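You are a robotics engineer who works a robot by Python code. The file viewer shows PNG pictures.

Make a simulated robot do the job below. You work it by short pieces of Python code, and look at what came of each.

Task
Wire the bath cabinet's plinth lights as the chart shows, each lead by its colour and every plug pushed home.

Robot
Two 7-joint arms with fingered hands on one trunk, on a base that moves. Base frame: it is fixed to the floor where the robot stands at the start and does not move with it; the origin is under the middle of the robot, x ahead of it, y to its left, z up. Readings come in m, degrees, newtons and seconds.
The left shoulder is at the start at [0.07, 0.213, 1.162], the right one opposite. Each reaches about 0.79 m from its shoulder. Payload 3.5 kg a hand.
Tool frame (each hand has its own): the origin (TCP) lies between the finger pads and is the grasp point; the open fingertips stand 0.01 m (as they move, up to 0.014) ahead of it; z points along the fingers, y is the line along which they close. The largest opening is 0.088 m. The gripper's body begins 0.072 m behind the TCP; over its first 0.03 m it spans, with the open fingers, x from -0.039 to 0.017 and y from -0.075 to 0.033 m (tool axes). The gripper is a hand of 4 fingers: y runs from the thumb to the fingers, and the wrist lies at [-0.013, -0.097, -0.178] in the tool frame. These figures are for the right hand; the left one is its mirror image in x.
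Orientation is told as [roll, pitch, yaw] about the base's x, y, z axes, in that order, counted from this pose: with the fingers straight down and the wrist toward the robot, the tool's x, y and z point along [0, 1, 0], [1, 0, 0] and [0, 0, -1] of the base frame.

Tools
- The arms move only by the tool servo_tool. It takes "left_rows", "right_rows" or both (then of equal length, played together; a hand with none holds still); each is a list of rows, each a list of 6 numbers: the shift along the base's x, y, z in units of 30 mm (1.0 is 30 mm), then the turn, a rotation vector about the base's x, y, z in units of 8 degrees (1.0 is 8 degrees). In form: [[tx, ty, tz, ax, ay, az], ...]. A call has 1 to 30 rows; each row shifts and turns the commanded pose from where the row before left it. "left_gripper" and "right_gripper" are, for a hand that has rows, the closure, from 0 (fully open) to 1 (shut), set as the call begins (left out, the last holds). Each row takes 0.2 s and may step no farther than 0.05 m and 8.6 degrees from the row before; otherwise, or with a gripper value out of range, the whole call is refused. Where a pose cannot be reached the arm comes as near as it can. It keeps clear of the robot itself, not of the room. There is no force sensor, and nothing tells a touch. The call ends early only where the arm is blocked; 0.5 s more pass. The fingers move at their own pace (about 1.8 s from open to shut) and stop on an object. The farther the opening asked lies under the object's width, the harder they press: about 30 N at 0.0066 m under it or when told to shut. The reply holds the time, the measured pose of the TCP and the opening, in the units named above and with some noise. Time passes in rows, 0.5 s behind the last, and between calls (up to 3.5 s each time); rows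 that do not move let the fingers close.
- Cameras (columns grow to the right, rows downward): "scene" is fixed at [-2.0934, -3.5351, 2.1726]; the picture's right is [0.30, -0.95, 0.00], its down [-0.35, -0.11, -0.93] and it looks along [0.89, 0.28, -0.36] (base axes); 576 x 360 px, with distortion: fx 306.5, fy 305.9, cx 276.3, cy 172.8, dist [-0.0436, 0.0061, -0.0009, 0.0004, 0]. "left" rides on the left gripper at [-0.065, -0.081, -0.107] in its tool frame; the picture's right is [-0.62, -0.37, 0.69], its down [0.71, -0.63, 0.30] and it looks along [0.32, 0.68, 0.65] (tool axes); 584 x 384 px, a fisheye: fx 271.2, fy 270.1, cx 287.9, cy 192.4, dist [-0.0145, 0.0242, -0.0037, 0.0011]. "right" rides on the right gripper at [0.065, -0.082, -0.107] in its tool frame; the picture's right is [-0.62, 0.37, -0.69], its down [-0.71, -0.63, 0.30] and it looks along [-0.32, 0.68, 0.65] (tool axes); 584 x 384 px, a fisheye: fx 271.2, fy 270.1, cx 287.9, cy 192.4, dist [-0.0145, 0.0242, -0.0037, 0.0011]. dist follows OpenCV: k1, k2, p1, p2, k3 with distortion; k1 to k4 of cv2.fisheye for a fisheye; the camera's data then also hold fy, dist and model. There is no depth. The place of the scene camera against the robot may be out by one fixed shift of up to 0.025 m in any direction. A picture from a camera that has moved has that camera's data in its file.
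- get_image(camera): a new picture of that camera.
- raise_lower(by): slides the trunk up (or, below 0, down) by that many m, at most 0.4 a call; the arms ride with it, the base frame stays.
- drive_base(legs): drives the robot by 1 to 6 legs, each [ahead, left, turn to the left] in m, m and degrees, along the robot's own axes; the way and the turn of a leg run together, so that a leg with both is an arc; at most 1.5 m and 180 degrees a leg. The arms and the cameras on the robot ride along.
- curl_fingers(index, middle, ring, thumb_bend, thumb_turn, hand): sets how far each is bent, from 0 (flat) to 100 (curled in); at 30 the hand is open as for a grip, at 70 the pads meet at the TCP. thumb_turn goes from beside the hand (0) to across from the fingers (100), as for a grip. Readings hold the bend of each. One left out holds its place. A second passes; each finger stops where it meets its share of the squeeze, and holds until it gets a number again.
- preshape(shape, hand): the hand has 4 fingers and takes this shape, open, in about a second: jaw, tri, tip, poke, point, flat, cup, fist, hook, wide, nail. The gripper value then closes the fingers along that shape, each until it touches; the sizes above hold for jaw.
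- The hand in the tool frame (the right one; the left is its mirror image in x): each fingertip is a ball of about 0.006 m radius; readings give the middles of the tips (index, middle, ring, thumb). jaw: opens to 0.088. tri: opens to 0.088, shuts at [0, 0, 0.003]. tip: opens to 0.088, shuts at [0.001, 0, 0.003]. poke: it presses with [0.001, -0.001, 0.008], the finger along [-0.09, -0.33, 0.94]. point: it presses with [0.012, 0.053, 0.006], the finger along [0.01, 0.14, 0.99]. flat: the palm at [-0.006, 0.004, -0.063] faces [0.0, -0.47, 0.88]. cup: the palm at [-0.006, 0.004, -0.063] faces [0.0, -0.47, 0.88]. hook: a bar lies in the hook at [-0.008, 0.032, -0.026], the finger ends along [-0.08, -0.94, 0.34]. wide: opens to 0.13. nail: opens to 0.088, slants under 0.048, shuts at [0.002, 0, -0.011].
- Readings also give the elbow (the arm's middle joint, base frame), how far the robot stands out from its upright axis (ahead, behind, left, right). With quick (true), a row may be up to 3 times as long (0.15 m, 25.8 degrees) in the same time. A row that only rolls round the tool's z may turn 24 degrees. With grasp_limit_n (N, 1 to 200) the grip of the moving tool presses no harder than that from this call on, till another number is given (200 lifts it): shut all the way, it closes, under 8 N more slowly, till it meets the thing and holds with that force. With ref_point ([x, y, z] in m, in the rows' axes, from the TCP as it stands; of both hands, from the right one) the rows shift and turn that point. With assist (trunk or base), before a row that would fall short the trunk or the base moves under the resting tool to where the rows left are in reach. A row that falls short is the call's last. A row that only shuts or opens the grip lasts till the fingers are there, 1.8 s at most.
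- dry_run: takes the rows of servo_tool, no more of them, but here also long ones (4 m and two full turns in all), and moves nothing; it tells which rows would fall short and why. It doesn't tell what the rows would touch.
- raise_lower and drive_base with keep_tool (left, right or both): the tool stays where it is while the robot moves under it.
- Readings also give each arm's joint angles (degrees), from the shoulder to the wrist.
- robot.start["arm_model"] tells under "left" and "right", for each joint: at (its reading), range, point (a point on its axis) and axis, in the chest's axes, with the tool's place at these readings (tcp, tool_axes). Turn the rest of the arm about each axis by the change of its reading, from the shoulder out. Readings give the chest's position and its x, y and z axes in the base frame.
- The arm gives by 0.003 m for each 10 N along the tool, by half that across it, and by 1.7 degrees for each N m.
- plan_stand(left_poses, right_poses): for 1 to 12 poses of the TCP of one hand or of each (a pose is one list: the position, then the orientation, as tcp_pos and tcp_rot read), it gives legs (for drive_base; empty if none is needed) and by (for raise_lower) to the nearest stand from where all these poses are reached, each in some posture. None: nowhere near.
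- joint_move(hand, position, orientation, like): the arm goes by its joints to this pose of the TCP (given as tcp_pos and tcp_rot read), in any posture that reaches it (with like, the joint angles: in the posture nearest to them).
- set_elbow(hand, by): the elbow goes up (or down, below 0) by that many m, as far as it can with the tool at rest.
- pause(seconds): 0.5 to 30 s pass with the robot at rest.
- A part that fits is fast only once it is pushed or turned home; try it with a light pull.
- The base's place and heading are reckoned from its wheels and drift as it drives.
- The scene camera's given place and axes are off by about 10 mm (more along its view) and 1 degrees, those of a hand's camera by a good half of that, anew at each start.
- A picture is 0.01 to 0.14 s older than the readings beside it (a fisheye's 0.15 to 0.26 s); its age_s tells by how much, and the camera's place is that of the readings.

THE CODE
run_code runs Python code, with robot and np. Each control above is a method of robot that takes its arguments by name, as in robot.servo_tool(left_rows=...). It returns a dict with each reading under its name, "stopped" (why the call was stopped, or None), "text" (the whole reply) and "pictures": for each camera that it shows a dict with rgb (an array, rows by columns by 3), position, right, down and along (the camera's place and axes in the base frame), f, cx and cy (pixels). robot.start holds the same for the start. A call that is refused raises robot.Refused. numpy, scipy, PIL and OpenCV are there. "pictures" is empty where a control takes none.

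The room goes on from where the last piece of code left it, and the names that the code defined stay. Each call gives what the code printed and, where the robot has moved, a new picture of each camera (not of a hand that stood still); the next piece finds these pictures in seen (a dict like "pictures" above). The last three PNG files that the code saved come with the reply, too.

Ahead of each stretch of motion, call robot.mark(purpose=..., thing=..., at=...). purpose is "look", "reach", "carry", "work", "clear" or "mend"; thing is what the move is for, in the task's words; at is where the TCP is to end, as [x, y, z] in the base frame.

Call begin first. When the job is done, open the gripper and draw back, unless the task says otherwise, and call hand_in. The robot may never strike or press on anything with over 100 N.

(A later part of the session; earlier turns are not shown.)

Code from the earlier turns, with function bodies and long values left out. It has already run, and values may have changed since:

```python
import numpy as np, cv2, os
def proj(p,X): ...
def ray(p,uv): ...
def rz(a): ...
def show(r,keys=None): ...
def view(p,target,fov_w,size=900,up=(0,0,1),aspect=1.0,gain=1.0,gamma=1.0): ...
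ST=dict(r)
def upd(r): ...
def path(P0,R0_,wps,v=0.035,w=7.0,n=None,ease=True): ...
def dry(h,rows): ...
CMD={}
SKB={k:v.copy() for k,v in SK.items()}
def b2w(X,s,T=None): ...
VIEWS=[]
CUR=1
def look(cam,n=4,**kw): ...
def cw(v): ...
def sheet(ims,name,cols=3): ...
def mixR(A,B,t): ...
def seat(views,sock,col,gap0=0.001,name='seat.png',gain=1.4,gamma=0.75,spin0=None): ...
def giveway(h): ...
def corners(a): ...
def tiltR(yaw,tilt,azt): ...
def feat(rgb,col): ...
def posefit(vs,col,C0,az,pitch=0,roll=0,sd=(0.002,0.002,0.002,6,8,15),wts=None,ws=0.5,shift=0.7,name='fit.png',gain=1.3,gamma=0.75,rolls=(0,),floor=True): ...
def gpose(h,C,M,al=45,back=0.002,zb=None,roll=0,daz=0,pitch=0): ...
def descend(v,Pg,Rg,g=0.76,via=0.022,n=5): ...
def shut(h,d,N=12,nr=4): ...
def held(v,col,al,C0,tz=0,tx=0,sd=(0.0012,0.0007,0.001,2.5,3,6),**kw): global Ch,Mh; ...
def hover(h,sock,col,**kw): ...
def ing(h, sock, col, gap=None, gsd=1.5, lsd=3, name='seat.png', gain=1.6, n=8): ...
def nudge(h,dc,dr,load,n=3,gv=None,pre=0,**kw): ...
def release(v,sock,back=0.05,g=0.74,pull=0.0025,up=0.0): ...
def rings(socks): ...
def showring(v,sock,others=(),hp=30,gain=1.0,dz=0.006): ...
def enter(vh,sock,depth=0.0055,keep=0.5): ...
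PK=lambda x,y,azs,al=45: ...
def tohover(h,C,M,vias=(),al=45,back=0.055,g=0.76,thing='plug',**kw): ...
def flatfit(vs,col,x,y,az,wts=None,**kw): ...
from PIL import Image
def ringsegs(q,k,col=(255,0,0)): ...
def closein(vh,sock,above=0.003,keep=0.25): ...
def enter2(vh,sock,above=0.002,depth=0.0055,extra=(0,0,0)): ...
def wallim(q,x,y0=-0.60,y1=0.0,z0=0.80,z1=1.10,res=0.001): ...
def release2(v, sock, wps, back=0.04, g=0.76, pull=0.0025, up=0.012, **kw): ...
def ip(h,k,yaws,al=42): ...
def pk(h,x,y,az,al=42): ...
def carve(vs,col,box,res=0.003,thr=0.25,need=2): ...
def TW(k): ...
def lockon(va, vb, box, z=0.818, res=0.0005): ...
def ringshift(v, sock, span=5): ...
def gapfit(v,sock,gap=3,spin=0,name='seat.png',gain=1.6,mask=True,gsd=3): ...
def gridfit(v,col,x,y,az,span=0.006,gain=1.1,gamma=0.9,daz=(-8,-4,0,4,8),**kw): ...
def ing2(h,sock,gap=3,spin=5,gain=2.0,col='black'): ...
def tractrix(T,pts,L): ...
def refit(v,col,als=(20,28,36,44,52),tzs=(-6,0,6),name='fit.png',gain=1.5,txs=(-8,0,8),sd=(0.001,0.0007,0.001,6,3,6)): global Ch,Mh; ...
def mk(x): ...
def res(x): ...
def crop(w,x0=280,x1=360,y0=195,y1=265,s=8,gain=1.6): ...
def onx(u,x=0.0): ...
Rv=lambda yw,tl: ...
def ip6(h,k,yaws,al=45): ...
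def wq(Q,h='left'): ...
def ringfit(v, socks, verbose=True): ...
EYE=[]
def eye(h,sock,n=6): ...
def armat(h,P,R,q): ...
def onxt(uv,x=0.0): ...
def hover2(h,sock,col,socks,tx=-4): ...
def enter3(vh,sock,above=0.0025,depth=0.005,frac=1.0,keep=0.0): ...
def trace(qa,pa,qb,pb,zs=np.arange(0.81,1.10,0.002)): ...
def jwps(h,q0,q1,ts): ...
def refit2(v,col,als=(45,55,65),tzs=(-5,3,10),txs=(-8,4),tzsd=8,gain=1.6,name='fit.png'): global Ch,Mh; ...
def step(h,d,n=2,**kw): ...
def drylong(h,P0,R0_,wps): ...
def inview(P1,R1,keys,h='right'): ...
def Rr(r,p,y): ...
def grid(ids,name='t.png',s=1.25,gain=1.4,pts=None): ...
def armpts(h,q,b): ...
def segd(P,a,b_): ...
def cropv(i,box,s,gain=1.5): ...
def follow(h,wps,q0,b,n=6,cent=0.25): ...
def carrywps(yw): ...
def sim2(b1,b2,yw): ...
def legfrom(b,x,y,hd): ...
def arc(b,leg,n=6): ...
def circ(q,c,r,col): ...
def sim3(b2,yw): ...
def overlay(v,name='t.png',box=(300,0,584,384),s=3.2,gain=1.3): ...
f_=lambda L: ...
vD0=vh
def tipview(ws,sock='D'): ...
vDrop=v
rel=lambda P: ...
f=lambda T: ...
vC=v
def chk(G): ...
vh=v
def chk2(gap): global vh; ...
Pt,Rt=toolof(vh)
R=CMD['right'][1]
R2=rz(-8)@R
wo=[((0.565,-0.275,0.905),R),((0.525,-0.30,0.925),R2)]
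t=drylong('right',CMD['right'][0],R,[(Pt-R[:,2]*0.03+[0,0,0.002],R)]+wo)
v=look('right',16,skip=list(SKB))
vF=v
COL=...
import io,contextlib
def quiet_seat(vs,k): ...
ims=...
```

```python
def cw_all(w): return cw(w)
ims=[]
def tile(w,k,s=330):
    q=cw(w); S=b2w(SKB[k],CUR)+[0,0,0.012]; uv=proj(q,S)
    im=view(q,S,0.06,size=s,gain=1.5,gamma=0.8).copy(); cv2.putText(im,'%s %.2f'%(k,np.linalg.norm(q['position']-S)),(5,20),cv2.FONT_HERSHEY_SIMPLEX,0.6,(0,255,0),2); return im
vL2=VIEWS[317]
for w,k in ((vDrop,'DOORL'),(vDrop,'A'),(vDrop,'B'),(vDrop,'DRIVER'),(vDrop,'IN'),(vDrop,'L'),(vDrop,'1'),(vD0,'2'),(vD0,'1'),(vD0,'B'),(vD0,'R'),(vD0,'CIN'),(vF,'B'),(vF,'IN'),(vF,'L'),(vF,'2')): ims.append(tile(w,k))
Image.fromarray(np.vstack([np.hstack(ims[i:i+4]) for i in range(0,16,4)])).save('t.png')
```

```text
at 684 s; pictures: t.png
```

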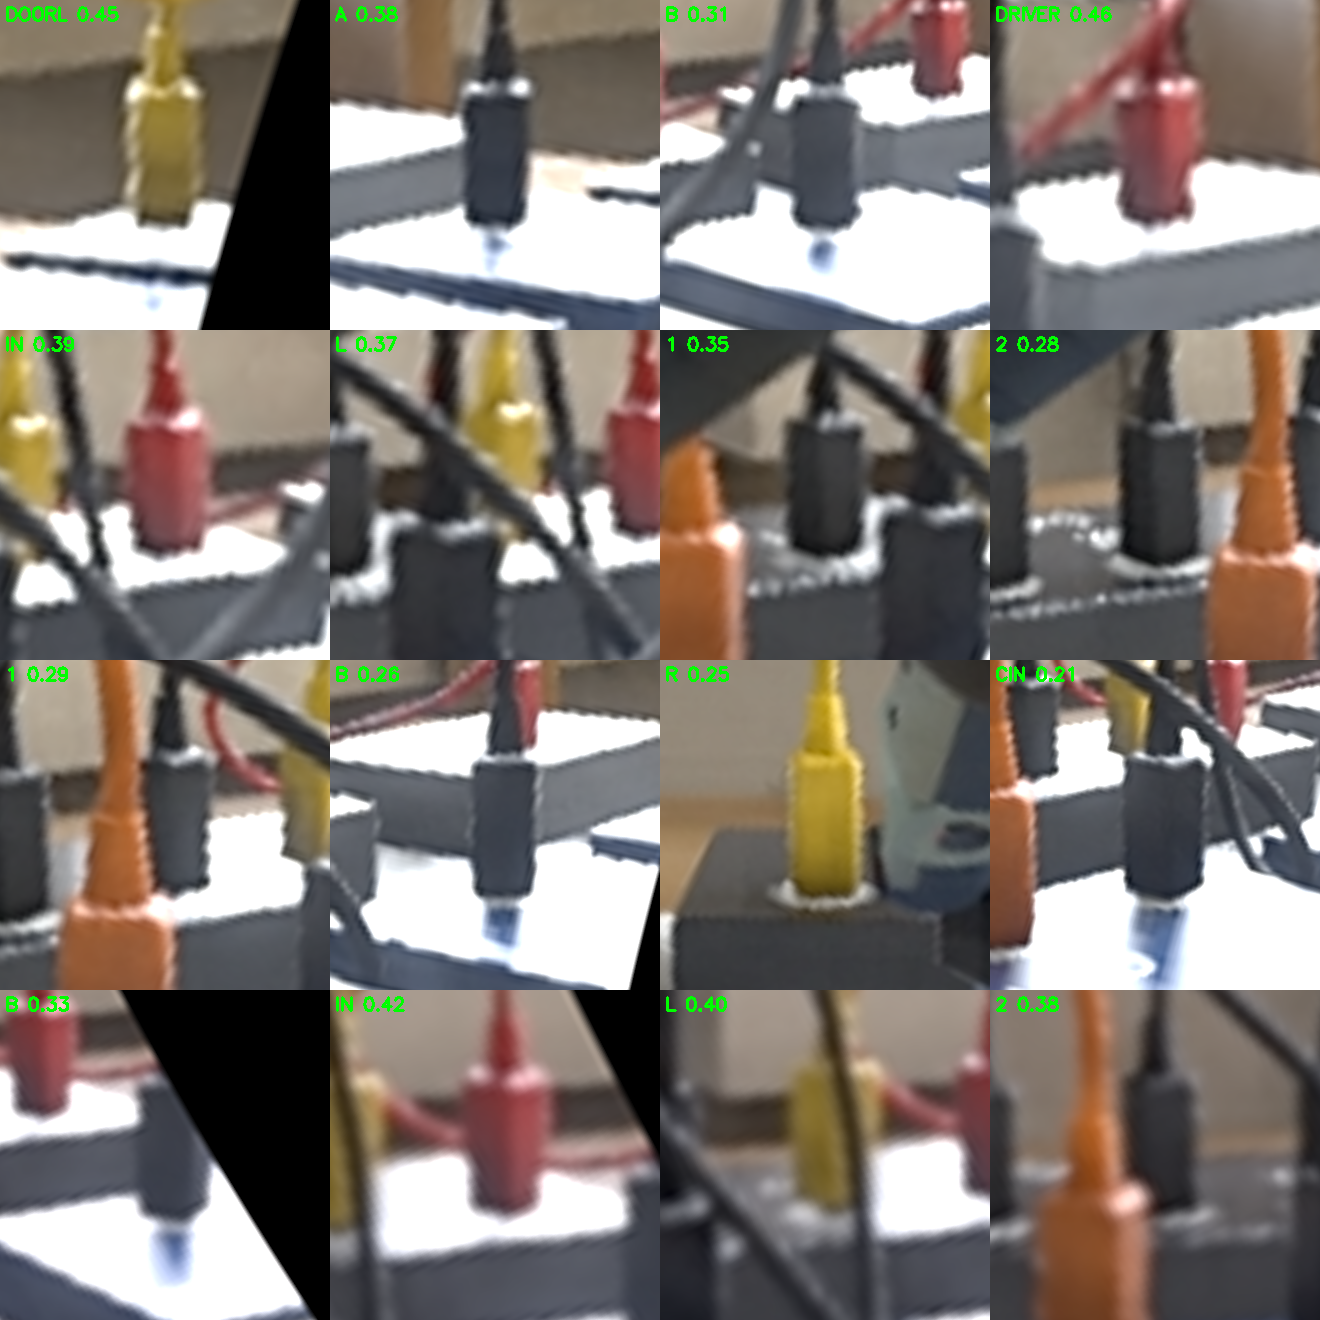

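```python
print('drop view',{k:round(float(quiet_seat([vDrop],k)[0]),1) for k in ['DOORL','A','B','DRIVER','IN','1','CIN','COUT','E']})
print('left near',{k:round(float(quiet_seat([vD0],k)[0]),1) for k in ['B','2','R','CIN','COUT','E']})
P0,R0_=CMD['right']
for P1,R1 in [((0.47,-0.42,1.0),Rr(-35,0,40)),((0.46,-0.45,1.02),Rr(-25,0,30)),((0.45,-0.47,1.0),Rr(-10,0,15))]:
    w1=[(P0+[-0.03,-0.02,0.012],mixR(R0_,R1,0.2)),(P1,R1)]; drylong('right',P0,R0_,w1); inview(np.array(P1),R1,['DOORR','D','B','DOORL','DRIVER','3'])
    q1=np.array(ST['right_joint angles'],float)
    for P_,R_ in w1: q1=armat('right',np.array(P_),R_,q1)
```

```text
drop view {'DOORL': 2.4, 'A': -0.1, 'B': -0.3, 'DRIVER': -0.1, 'IN': -0.2, '1': 0.9, 'CIN': 0.5, 'COUT': 0.8, 'E': 0.4}
left near {'B': -0.8, '2': -0.2, 'R': -0.6, 'CIN': -0.2, 'COUT': -1.2, 'E': -1.7}
2 every row is in reach
[ 0.33 -0.38  1.05] [('DOORR', 269, -8, 0.45), ('D', 251, 94, 0.38), ('B', 234, 229, 0.39), ('DOORL', 228, 330, 0.47), ('DRIVER', 255, 288, 0.51), ('3', 271, 153, 0.45)]
q [107.  -6.  16. 120.  64.  53.   6.] e 0.0000 elbow [ 0.36 -0.32  1.33] j5 [ 0.31 -0.29  1.11] wrist [ 0.34 -0.34  1.07] j7 [ 0.39 -0.33  1.04]
q [124.  13.  16. 141.  62.  49.   9.] e 0.0000 elbow [ 0.38 -0.41  1.41] j5 [ 0.32 -0.37  1.21] wrist [ 0.34 -0.41  1.15] j7 [ 0.38 -0.41  1.12]
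2 right hand would fall short: row 2 (row 2: joint 4 at its end (1 is at the shoulder); short by 0.006 m and 1.0 degrees; the last pose is in reach with the trunk moved by -0.5 m; with assist the robot looks for a place from which the rows are in reach)
[ 0.34 -0.4   1.09] [('DOORR', 234, -28, 0.48), ('D', 238, 69, 0.4), ('B', 250, 198, 0.4), ('DOORL', 263, 298, 0.47), ('DRIVER', 285, 253, 0.52), ('3', 273, 121, 0.47)]
q [108.  -5.  17. 120.  63.  52.   5.] e 0.0000 elbow [ 0.36 -0.32  1.33] j5 [ 0.31 -0.29  1.12] wrist [ 0.34 -0.34  1.07] j7 [ 0.39 -0.33  1.04]
q [116.  59.  53. 141.  81.  41.  -8.] e 0.0175 elbow [ 0.41 -0.62  1.33] j5 [ 0.36 -0.42  1.26] wrist [ 0.36 -0.43  1.19] j7 [ 0.39 -0.42  1.14]
3 every row is in reach
[ 0.35 -0.41  1.09] [('DOORR', 180, -37, 0.48), ('D', 221, 49, 0.4), ('B', 278, 167, 0.39), ('DOORL', 322, 260, 0.46), ('DRIVER', 331, 210, 0.5), ('3', 276, 86, 0.46)]
q [108.  -3.  17. 120.  62.  51.   7.] e 0.0000 elbow [ 0.37 -0.33  1.34] j5 [ 0.32 -0.29  1.12] wrist [ 0.35 -0.34  1.07] j7 [ 0.39 -0.33  1.04]
q [117.  75.  51. 141.  81.  41.  -9.] e 0.0173 elbow [ 0.37 -0.69  1.3 ] j5 [ 0.37 -0.47  1.25] wrist [ 0.37 -0.48  1.18] j7 [ 0.4  -0.47  1.13]
at 684 s; pictures: scene
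```

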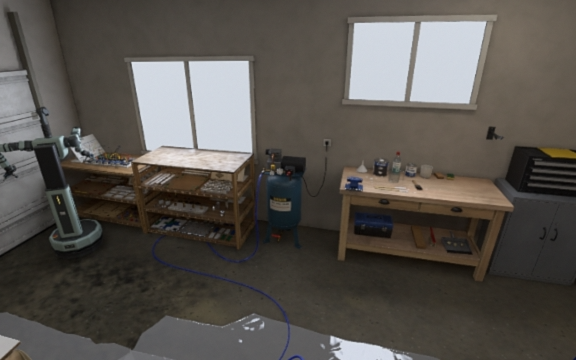

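```python
for P1,R1 in [((0.47,-0.53,0.95),Rr(-45,0,40)),((0.47,-0.56,0.94),Rr(-48,0,45)),((0.46,-0.52,0.95),Rr(-45,0,35))]:
    w1=[(P0+[-0.04,-0.04,0.008],mixR(R0_,R1,0.2)),(P1,R1)]; drylong('right',P0,R0_,w1); inview(np.array(P1),R1,['D','B','A','DOORL','DRIVER','L','IN'])
    q1=np.array(ST['right_joint angles'],float)
    for P_,R_ in w1: q1=armat('right',np.array(P_),R_,q1)
```

```text
2 every row is in reach
[ 0.33 -0.49  0.98] [('D', 306, 14, 0.4), ('B', 269, 143, 0.35), ('A', 252, 209, 0.36), ('DOORL', 238, 265, 0.39), ('DRIVER', 267, 224, 0.46), ('L', 289, 142, 0.44), ('IN', 283, 162, 0.44)]
q [102.  -7.  16. 122.  75.  55.  17.] e 0.0000 elbow [ 0.36 -0.31  1.31] j5 [ 0.29 -0.3   1.09] wrist [ 0.33 -0.35  1.06] j7 [ 0.37 -0.34  1.03]
q [ 79. -20. -25. 138.  81.  62.  80.] e 0.0000 elbow [ 0.32 -0.28  1.19] j5 [ 0.27 -0.46  1.06] wrist [ 0.32 -0.5   1.08] j7 [ 0.37 -0.51  1.05]
2 every row is in reach
[ 0.33 -0.53  0.96] [('D', 321, 14, 0.42), ('B', 278, 133, 0.35), ('A', 256, 198, 0.36), ('DOORL', 238, 256, 0.38), ('DRIVER', 266, 219, 0.45), ('L', 293, 138, 0.44), ('IN', 287, 157, 0.44)]
q [102.  -7.  15. 122.  76.  55.  17.] e 0.0000 elbow [ 0.36 -0.31  1.3 ] j5 [ 0.29 -0.31  1.09] wrist [ 0.33 -0.36  1.06] j7 [ 0.37 -0.35  1.03]
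q [104.  55.  15. 136.  75.  90. -18.] e 0.0000 elbow [ 0.42 -0.61  1.29] j5 [ 0.34 -0.49  1.11] wrist [ 0.31 -0.54  1.07] j7 [ 0.36 -0.54  1.04]
2 every row is in reach
[ 0.32 -0.47  0.98] [('D', 305, 6, 0.39), ('B', 271, 138, 0.36), ('A', 257, 203, 0.37), ('DOORL', 245, 256, 0.41), ('DRIVER', 272, 214, 0.47), ('L', 292, 133, 0.44), ('IN', 287, 154, 0.44)]
q [102.  -7.  16. 121.  76.  53.  17.] e 0.0000 elbow [ 0.36 -0.31  1.31] j5 [ 0.29 -0.3   1.09] wrist [ 0.33 -0.35  1.06] j7 [ 0.37 -0.34  1.03]
q [ 91. -12. -10. 139.  81.  55.  66.] e 0.0000 elbow [ 0.35 -0.3   1.25] j5 [ 0.27 -0.42  1.08] wrist [ 0.31 -0.48  1.08] j7 [ 0.36 -0.49  1.05]
at 684 s; pictures: scene
```

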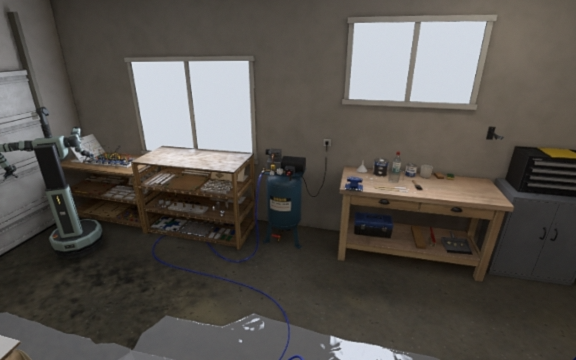

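```python
P1,R1=np.array([0.475,-0.55,0.945]),Rr(-47,0,43)
w1=[(P0+[-0.04,-0.04,0.008],mixR(R0_,R1,0.2)),(P1,R1)]
rows=path(P0,R0_,w1,0.03,7); t=dry('right',rows); print(len(rows),t)
if 'every row' in t:
    robot.mark(purpose='clear',thing='both hands open and clear of the wired board',at=list(map(float,P1)))
    r=upd(robot.servo_tool(right_rows=rows,left_rows=[[0.]*6]*len(rows),right_gripper=0.0,left_gripper=0.0)); CMD['right']=(P1,R1)
    show(r,['stopped','tcp','width','elbow'])
```

```text
11 every row is in reach
stopped None
left_tcp_pos [-0.2364, 0.2195, 0.895]
left_tcp_rot [48.4, 4.4, 48.8]
left_width 0.0819
left_elbow [-0.3051, 0.0625, 1.2807]
right_tcp_pos [0.474, -0.5509, 0.9466]
right_tcp_rot [-47.1, 0.0, 42.6]
right_width 0.0831
right_elbow [0.4206, -0.5071, 1.3476]
at 690 s; pictures: scene, right, left
```

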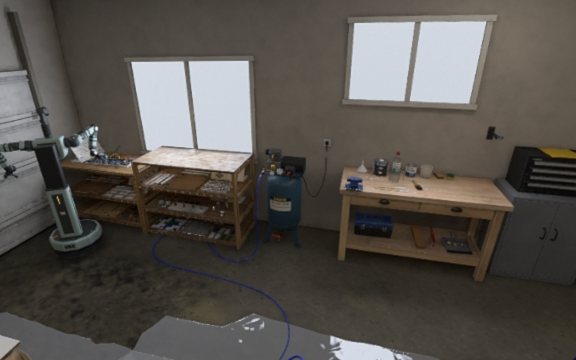

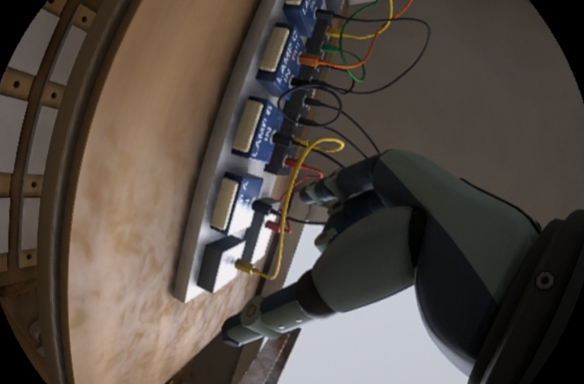

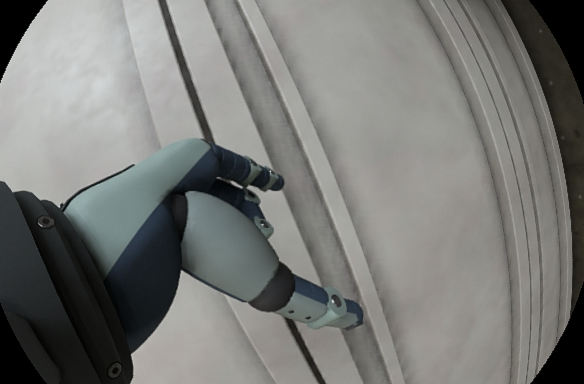

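```python
v=look('right',24,skip=list(SKB)); vZ=v; ringfit(v,['D','COUT','CIN','B','A','DOORL','2','1','L'])
ks=['DOORL','A','B','CIN','COUT','D','DRIVER','IN','L','1','2','3']
print({k:round(float(quiet_seat([v],k)[0]),1) for k in ks})
def tile(w,k,s=330,gain=1.0):
    q=cw(w); S=b2w(SKB[k],CUR)+[0,0,0.012]
    im=view(q,S,0.06,size=s,gain=gain,gamma=0.8).copy(); cv2.putText(im,'%s %.2f'%(k,np.linalg.norm(q['position']-S)),(5,20),cv2.FONT_HERSHEY_SIMPLEX,0.6,(0,255,0),2); return im
ims=[tile(v,k) for k in ks]
Image.fromarray(np.vstack([np.hstack(ims[i:i+4]) for i in range(0,12,4)])).save('seat.png')
Image.fromarray(view(cw(v),b2w(SKB['L'],CUR)+[-0.03,0,0.06],0.36,size=700,aspect=1.9,gain=1.3,gamma=0.9)).save('t.png')
```

```text
right 0 []
ringfit [-0.6  1.2  0.9] [-0.09 -0.03  0.07] camera at [ 0.335  -0.5159  0.9733]
{'DOORL': 0.9, 'A': 1.5, 'B': 0.9, 'CIN': 2.4, 'COUT': 2.1, 'D': 1.8, 'DRIVER': 2.2, 'IN': 2.8, 'L': 2.8, '1': 2.4, '2': 2.2, '3': -1.2}
at 693 s; pictures: seat.png, t.png
```

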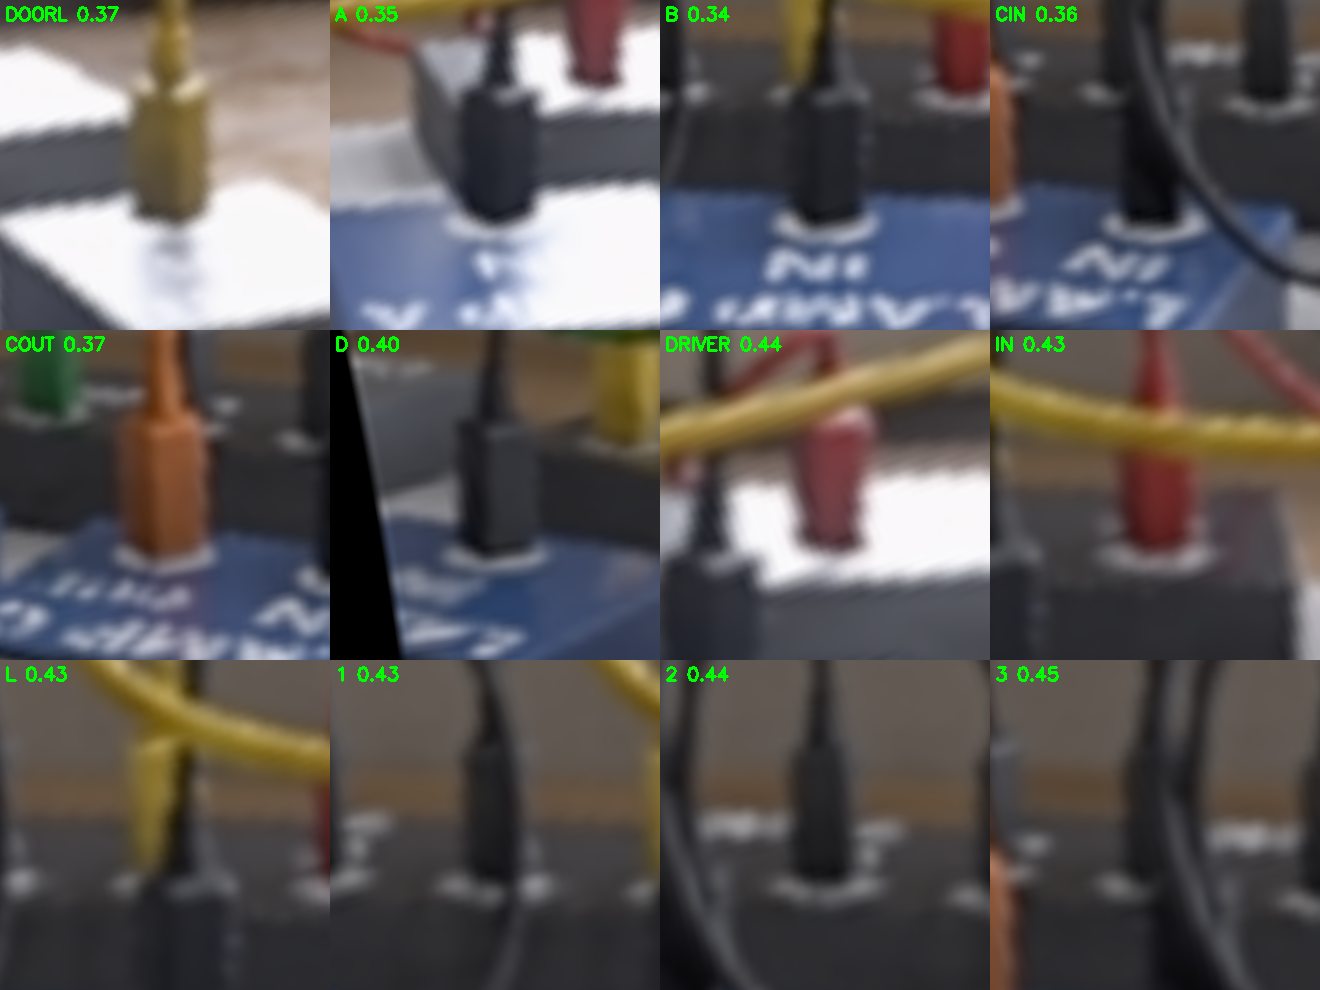

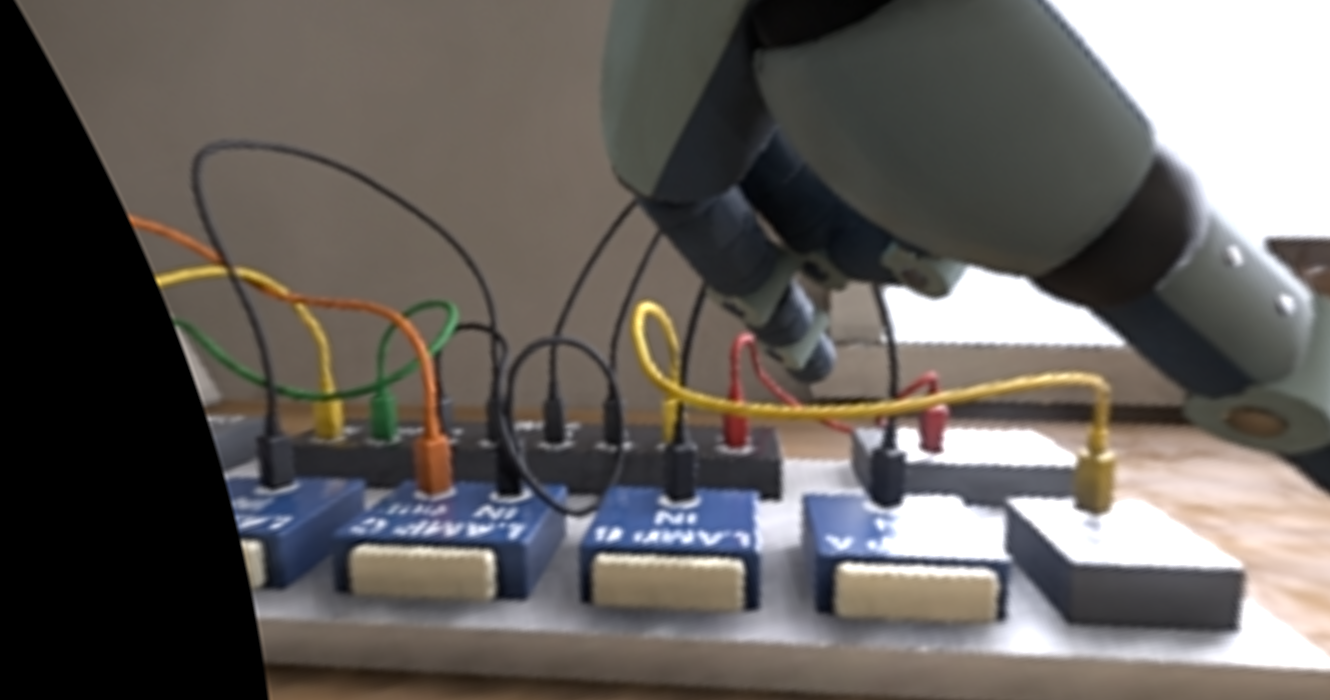

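```python
q=cw(vh); c=ray(q,(420,60)) if False else None
w=VIEWS[304]; im=w['rgb'][0:125,80:335]
a=np.clip(cv2.resize(im,None,fx=5,fy=5,interpolation=cv2.INTER_CUBIC),0,255).astype(np.uint8)
w=VIEWS[292]; im=np.rot90(w['rgb'][0:170,280:530]).copy()
b_=np.clip(cv2.resize(im,None,fx=5,fy=5,interpolation=cv2.INTER_CUBIC),0,255).astype(np.uint8)
Image.fromarray(a).save('t.png'); Image.fromarray(b_).save('fit.png')
```

```text
at 693 s; pictures: t.png, fit.png
```

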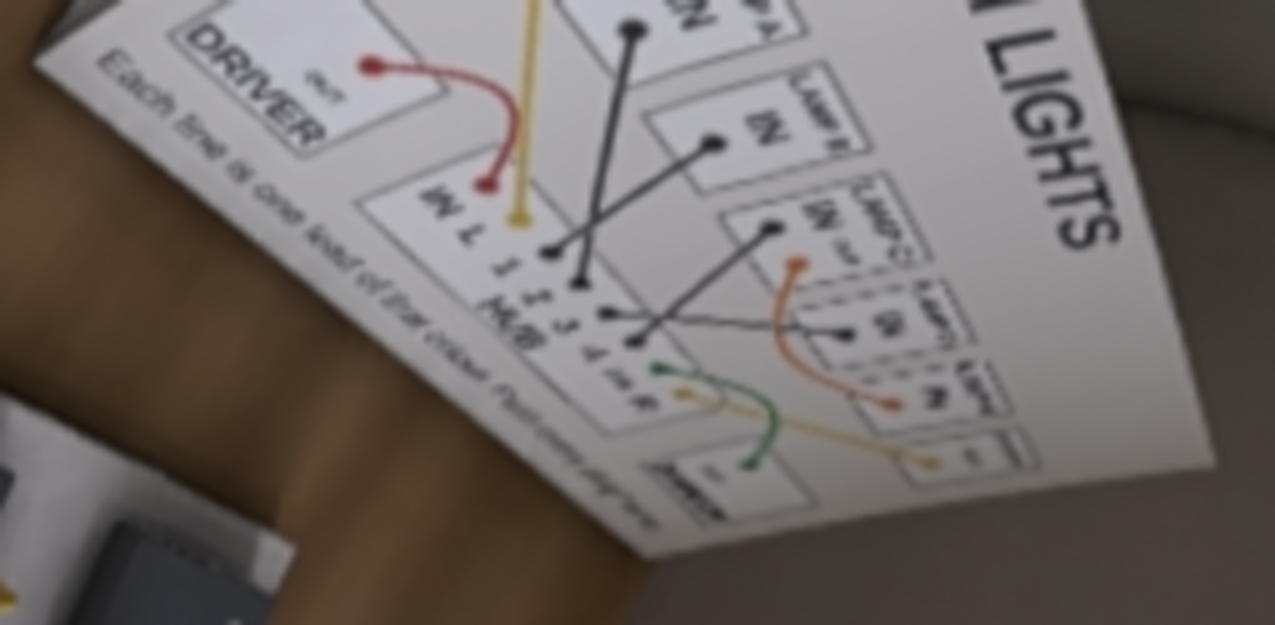

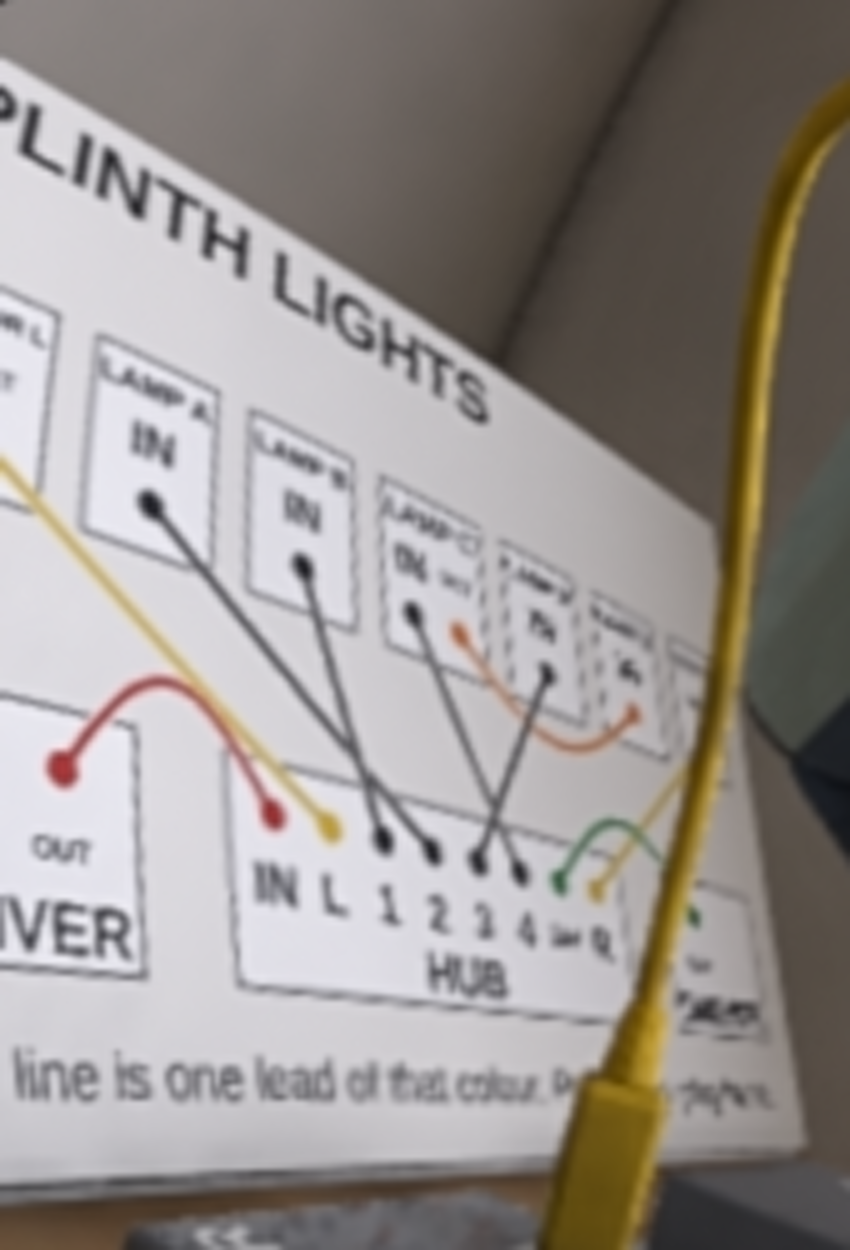

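Request:
hand_in()

```text
Handed in.
```

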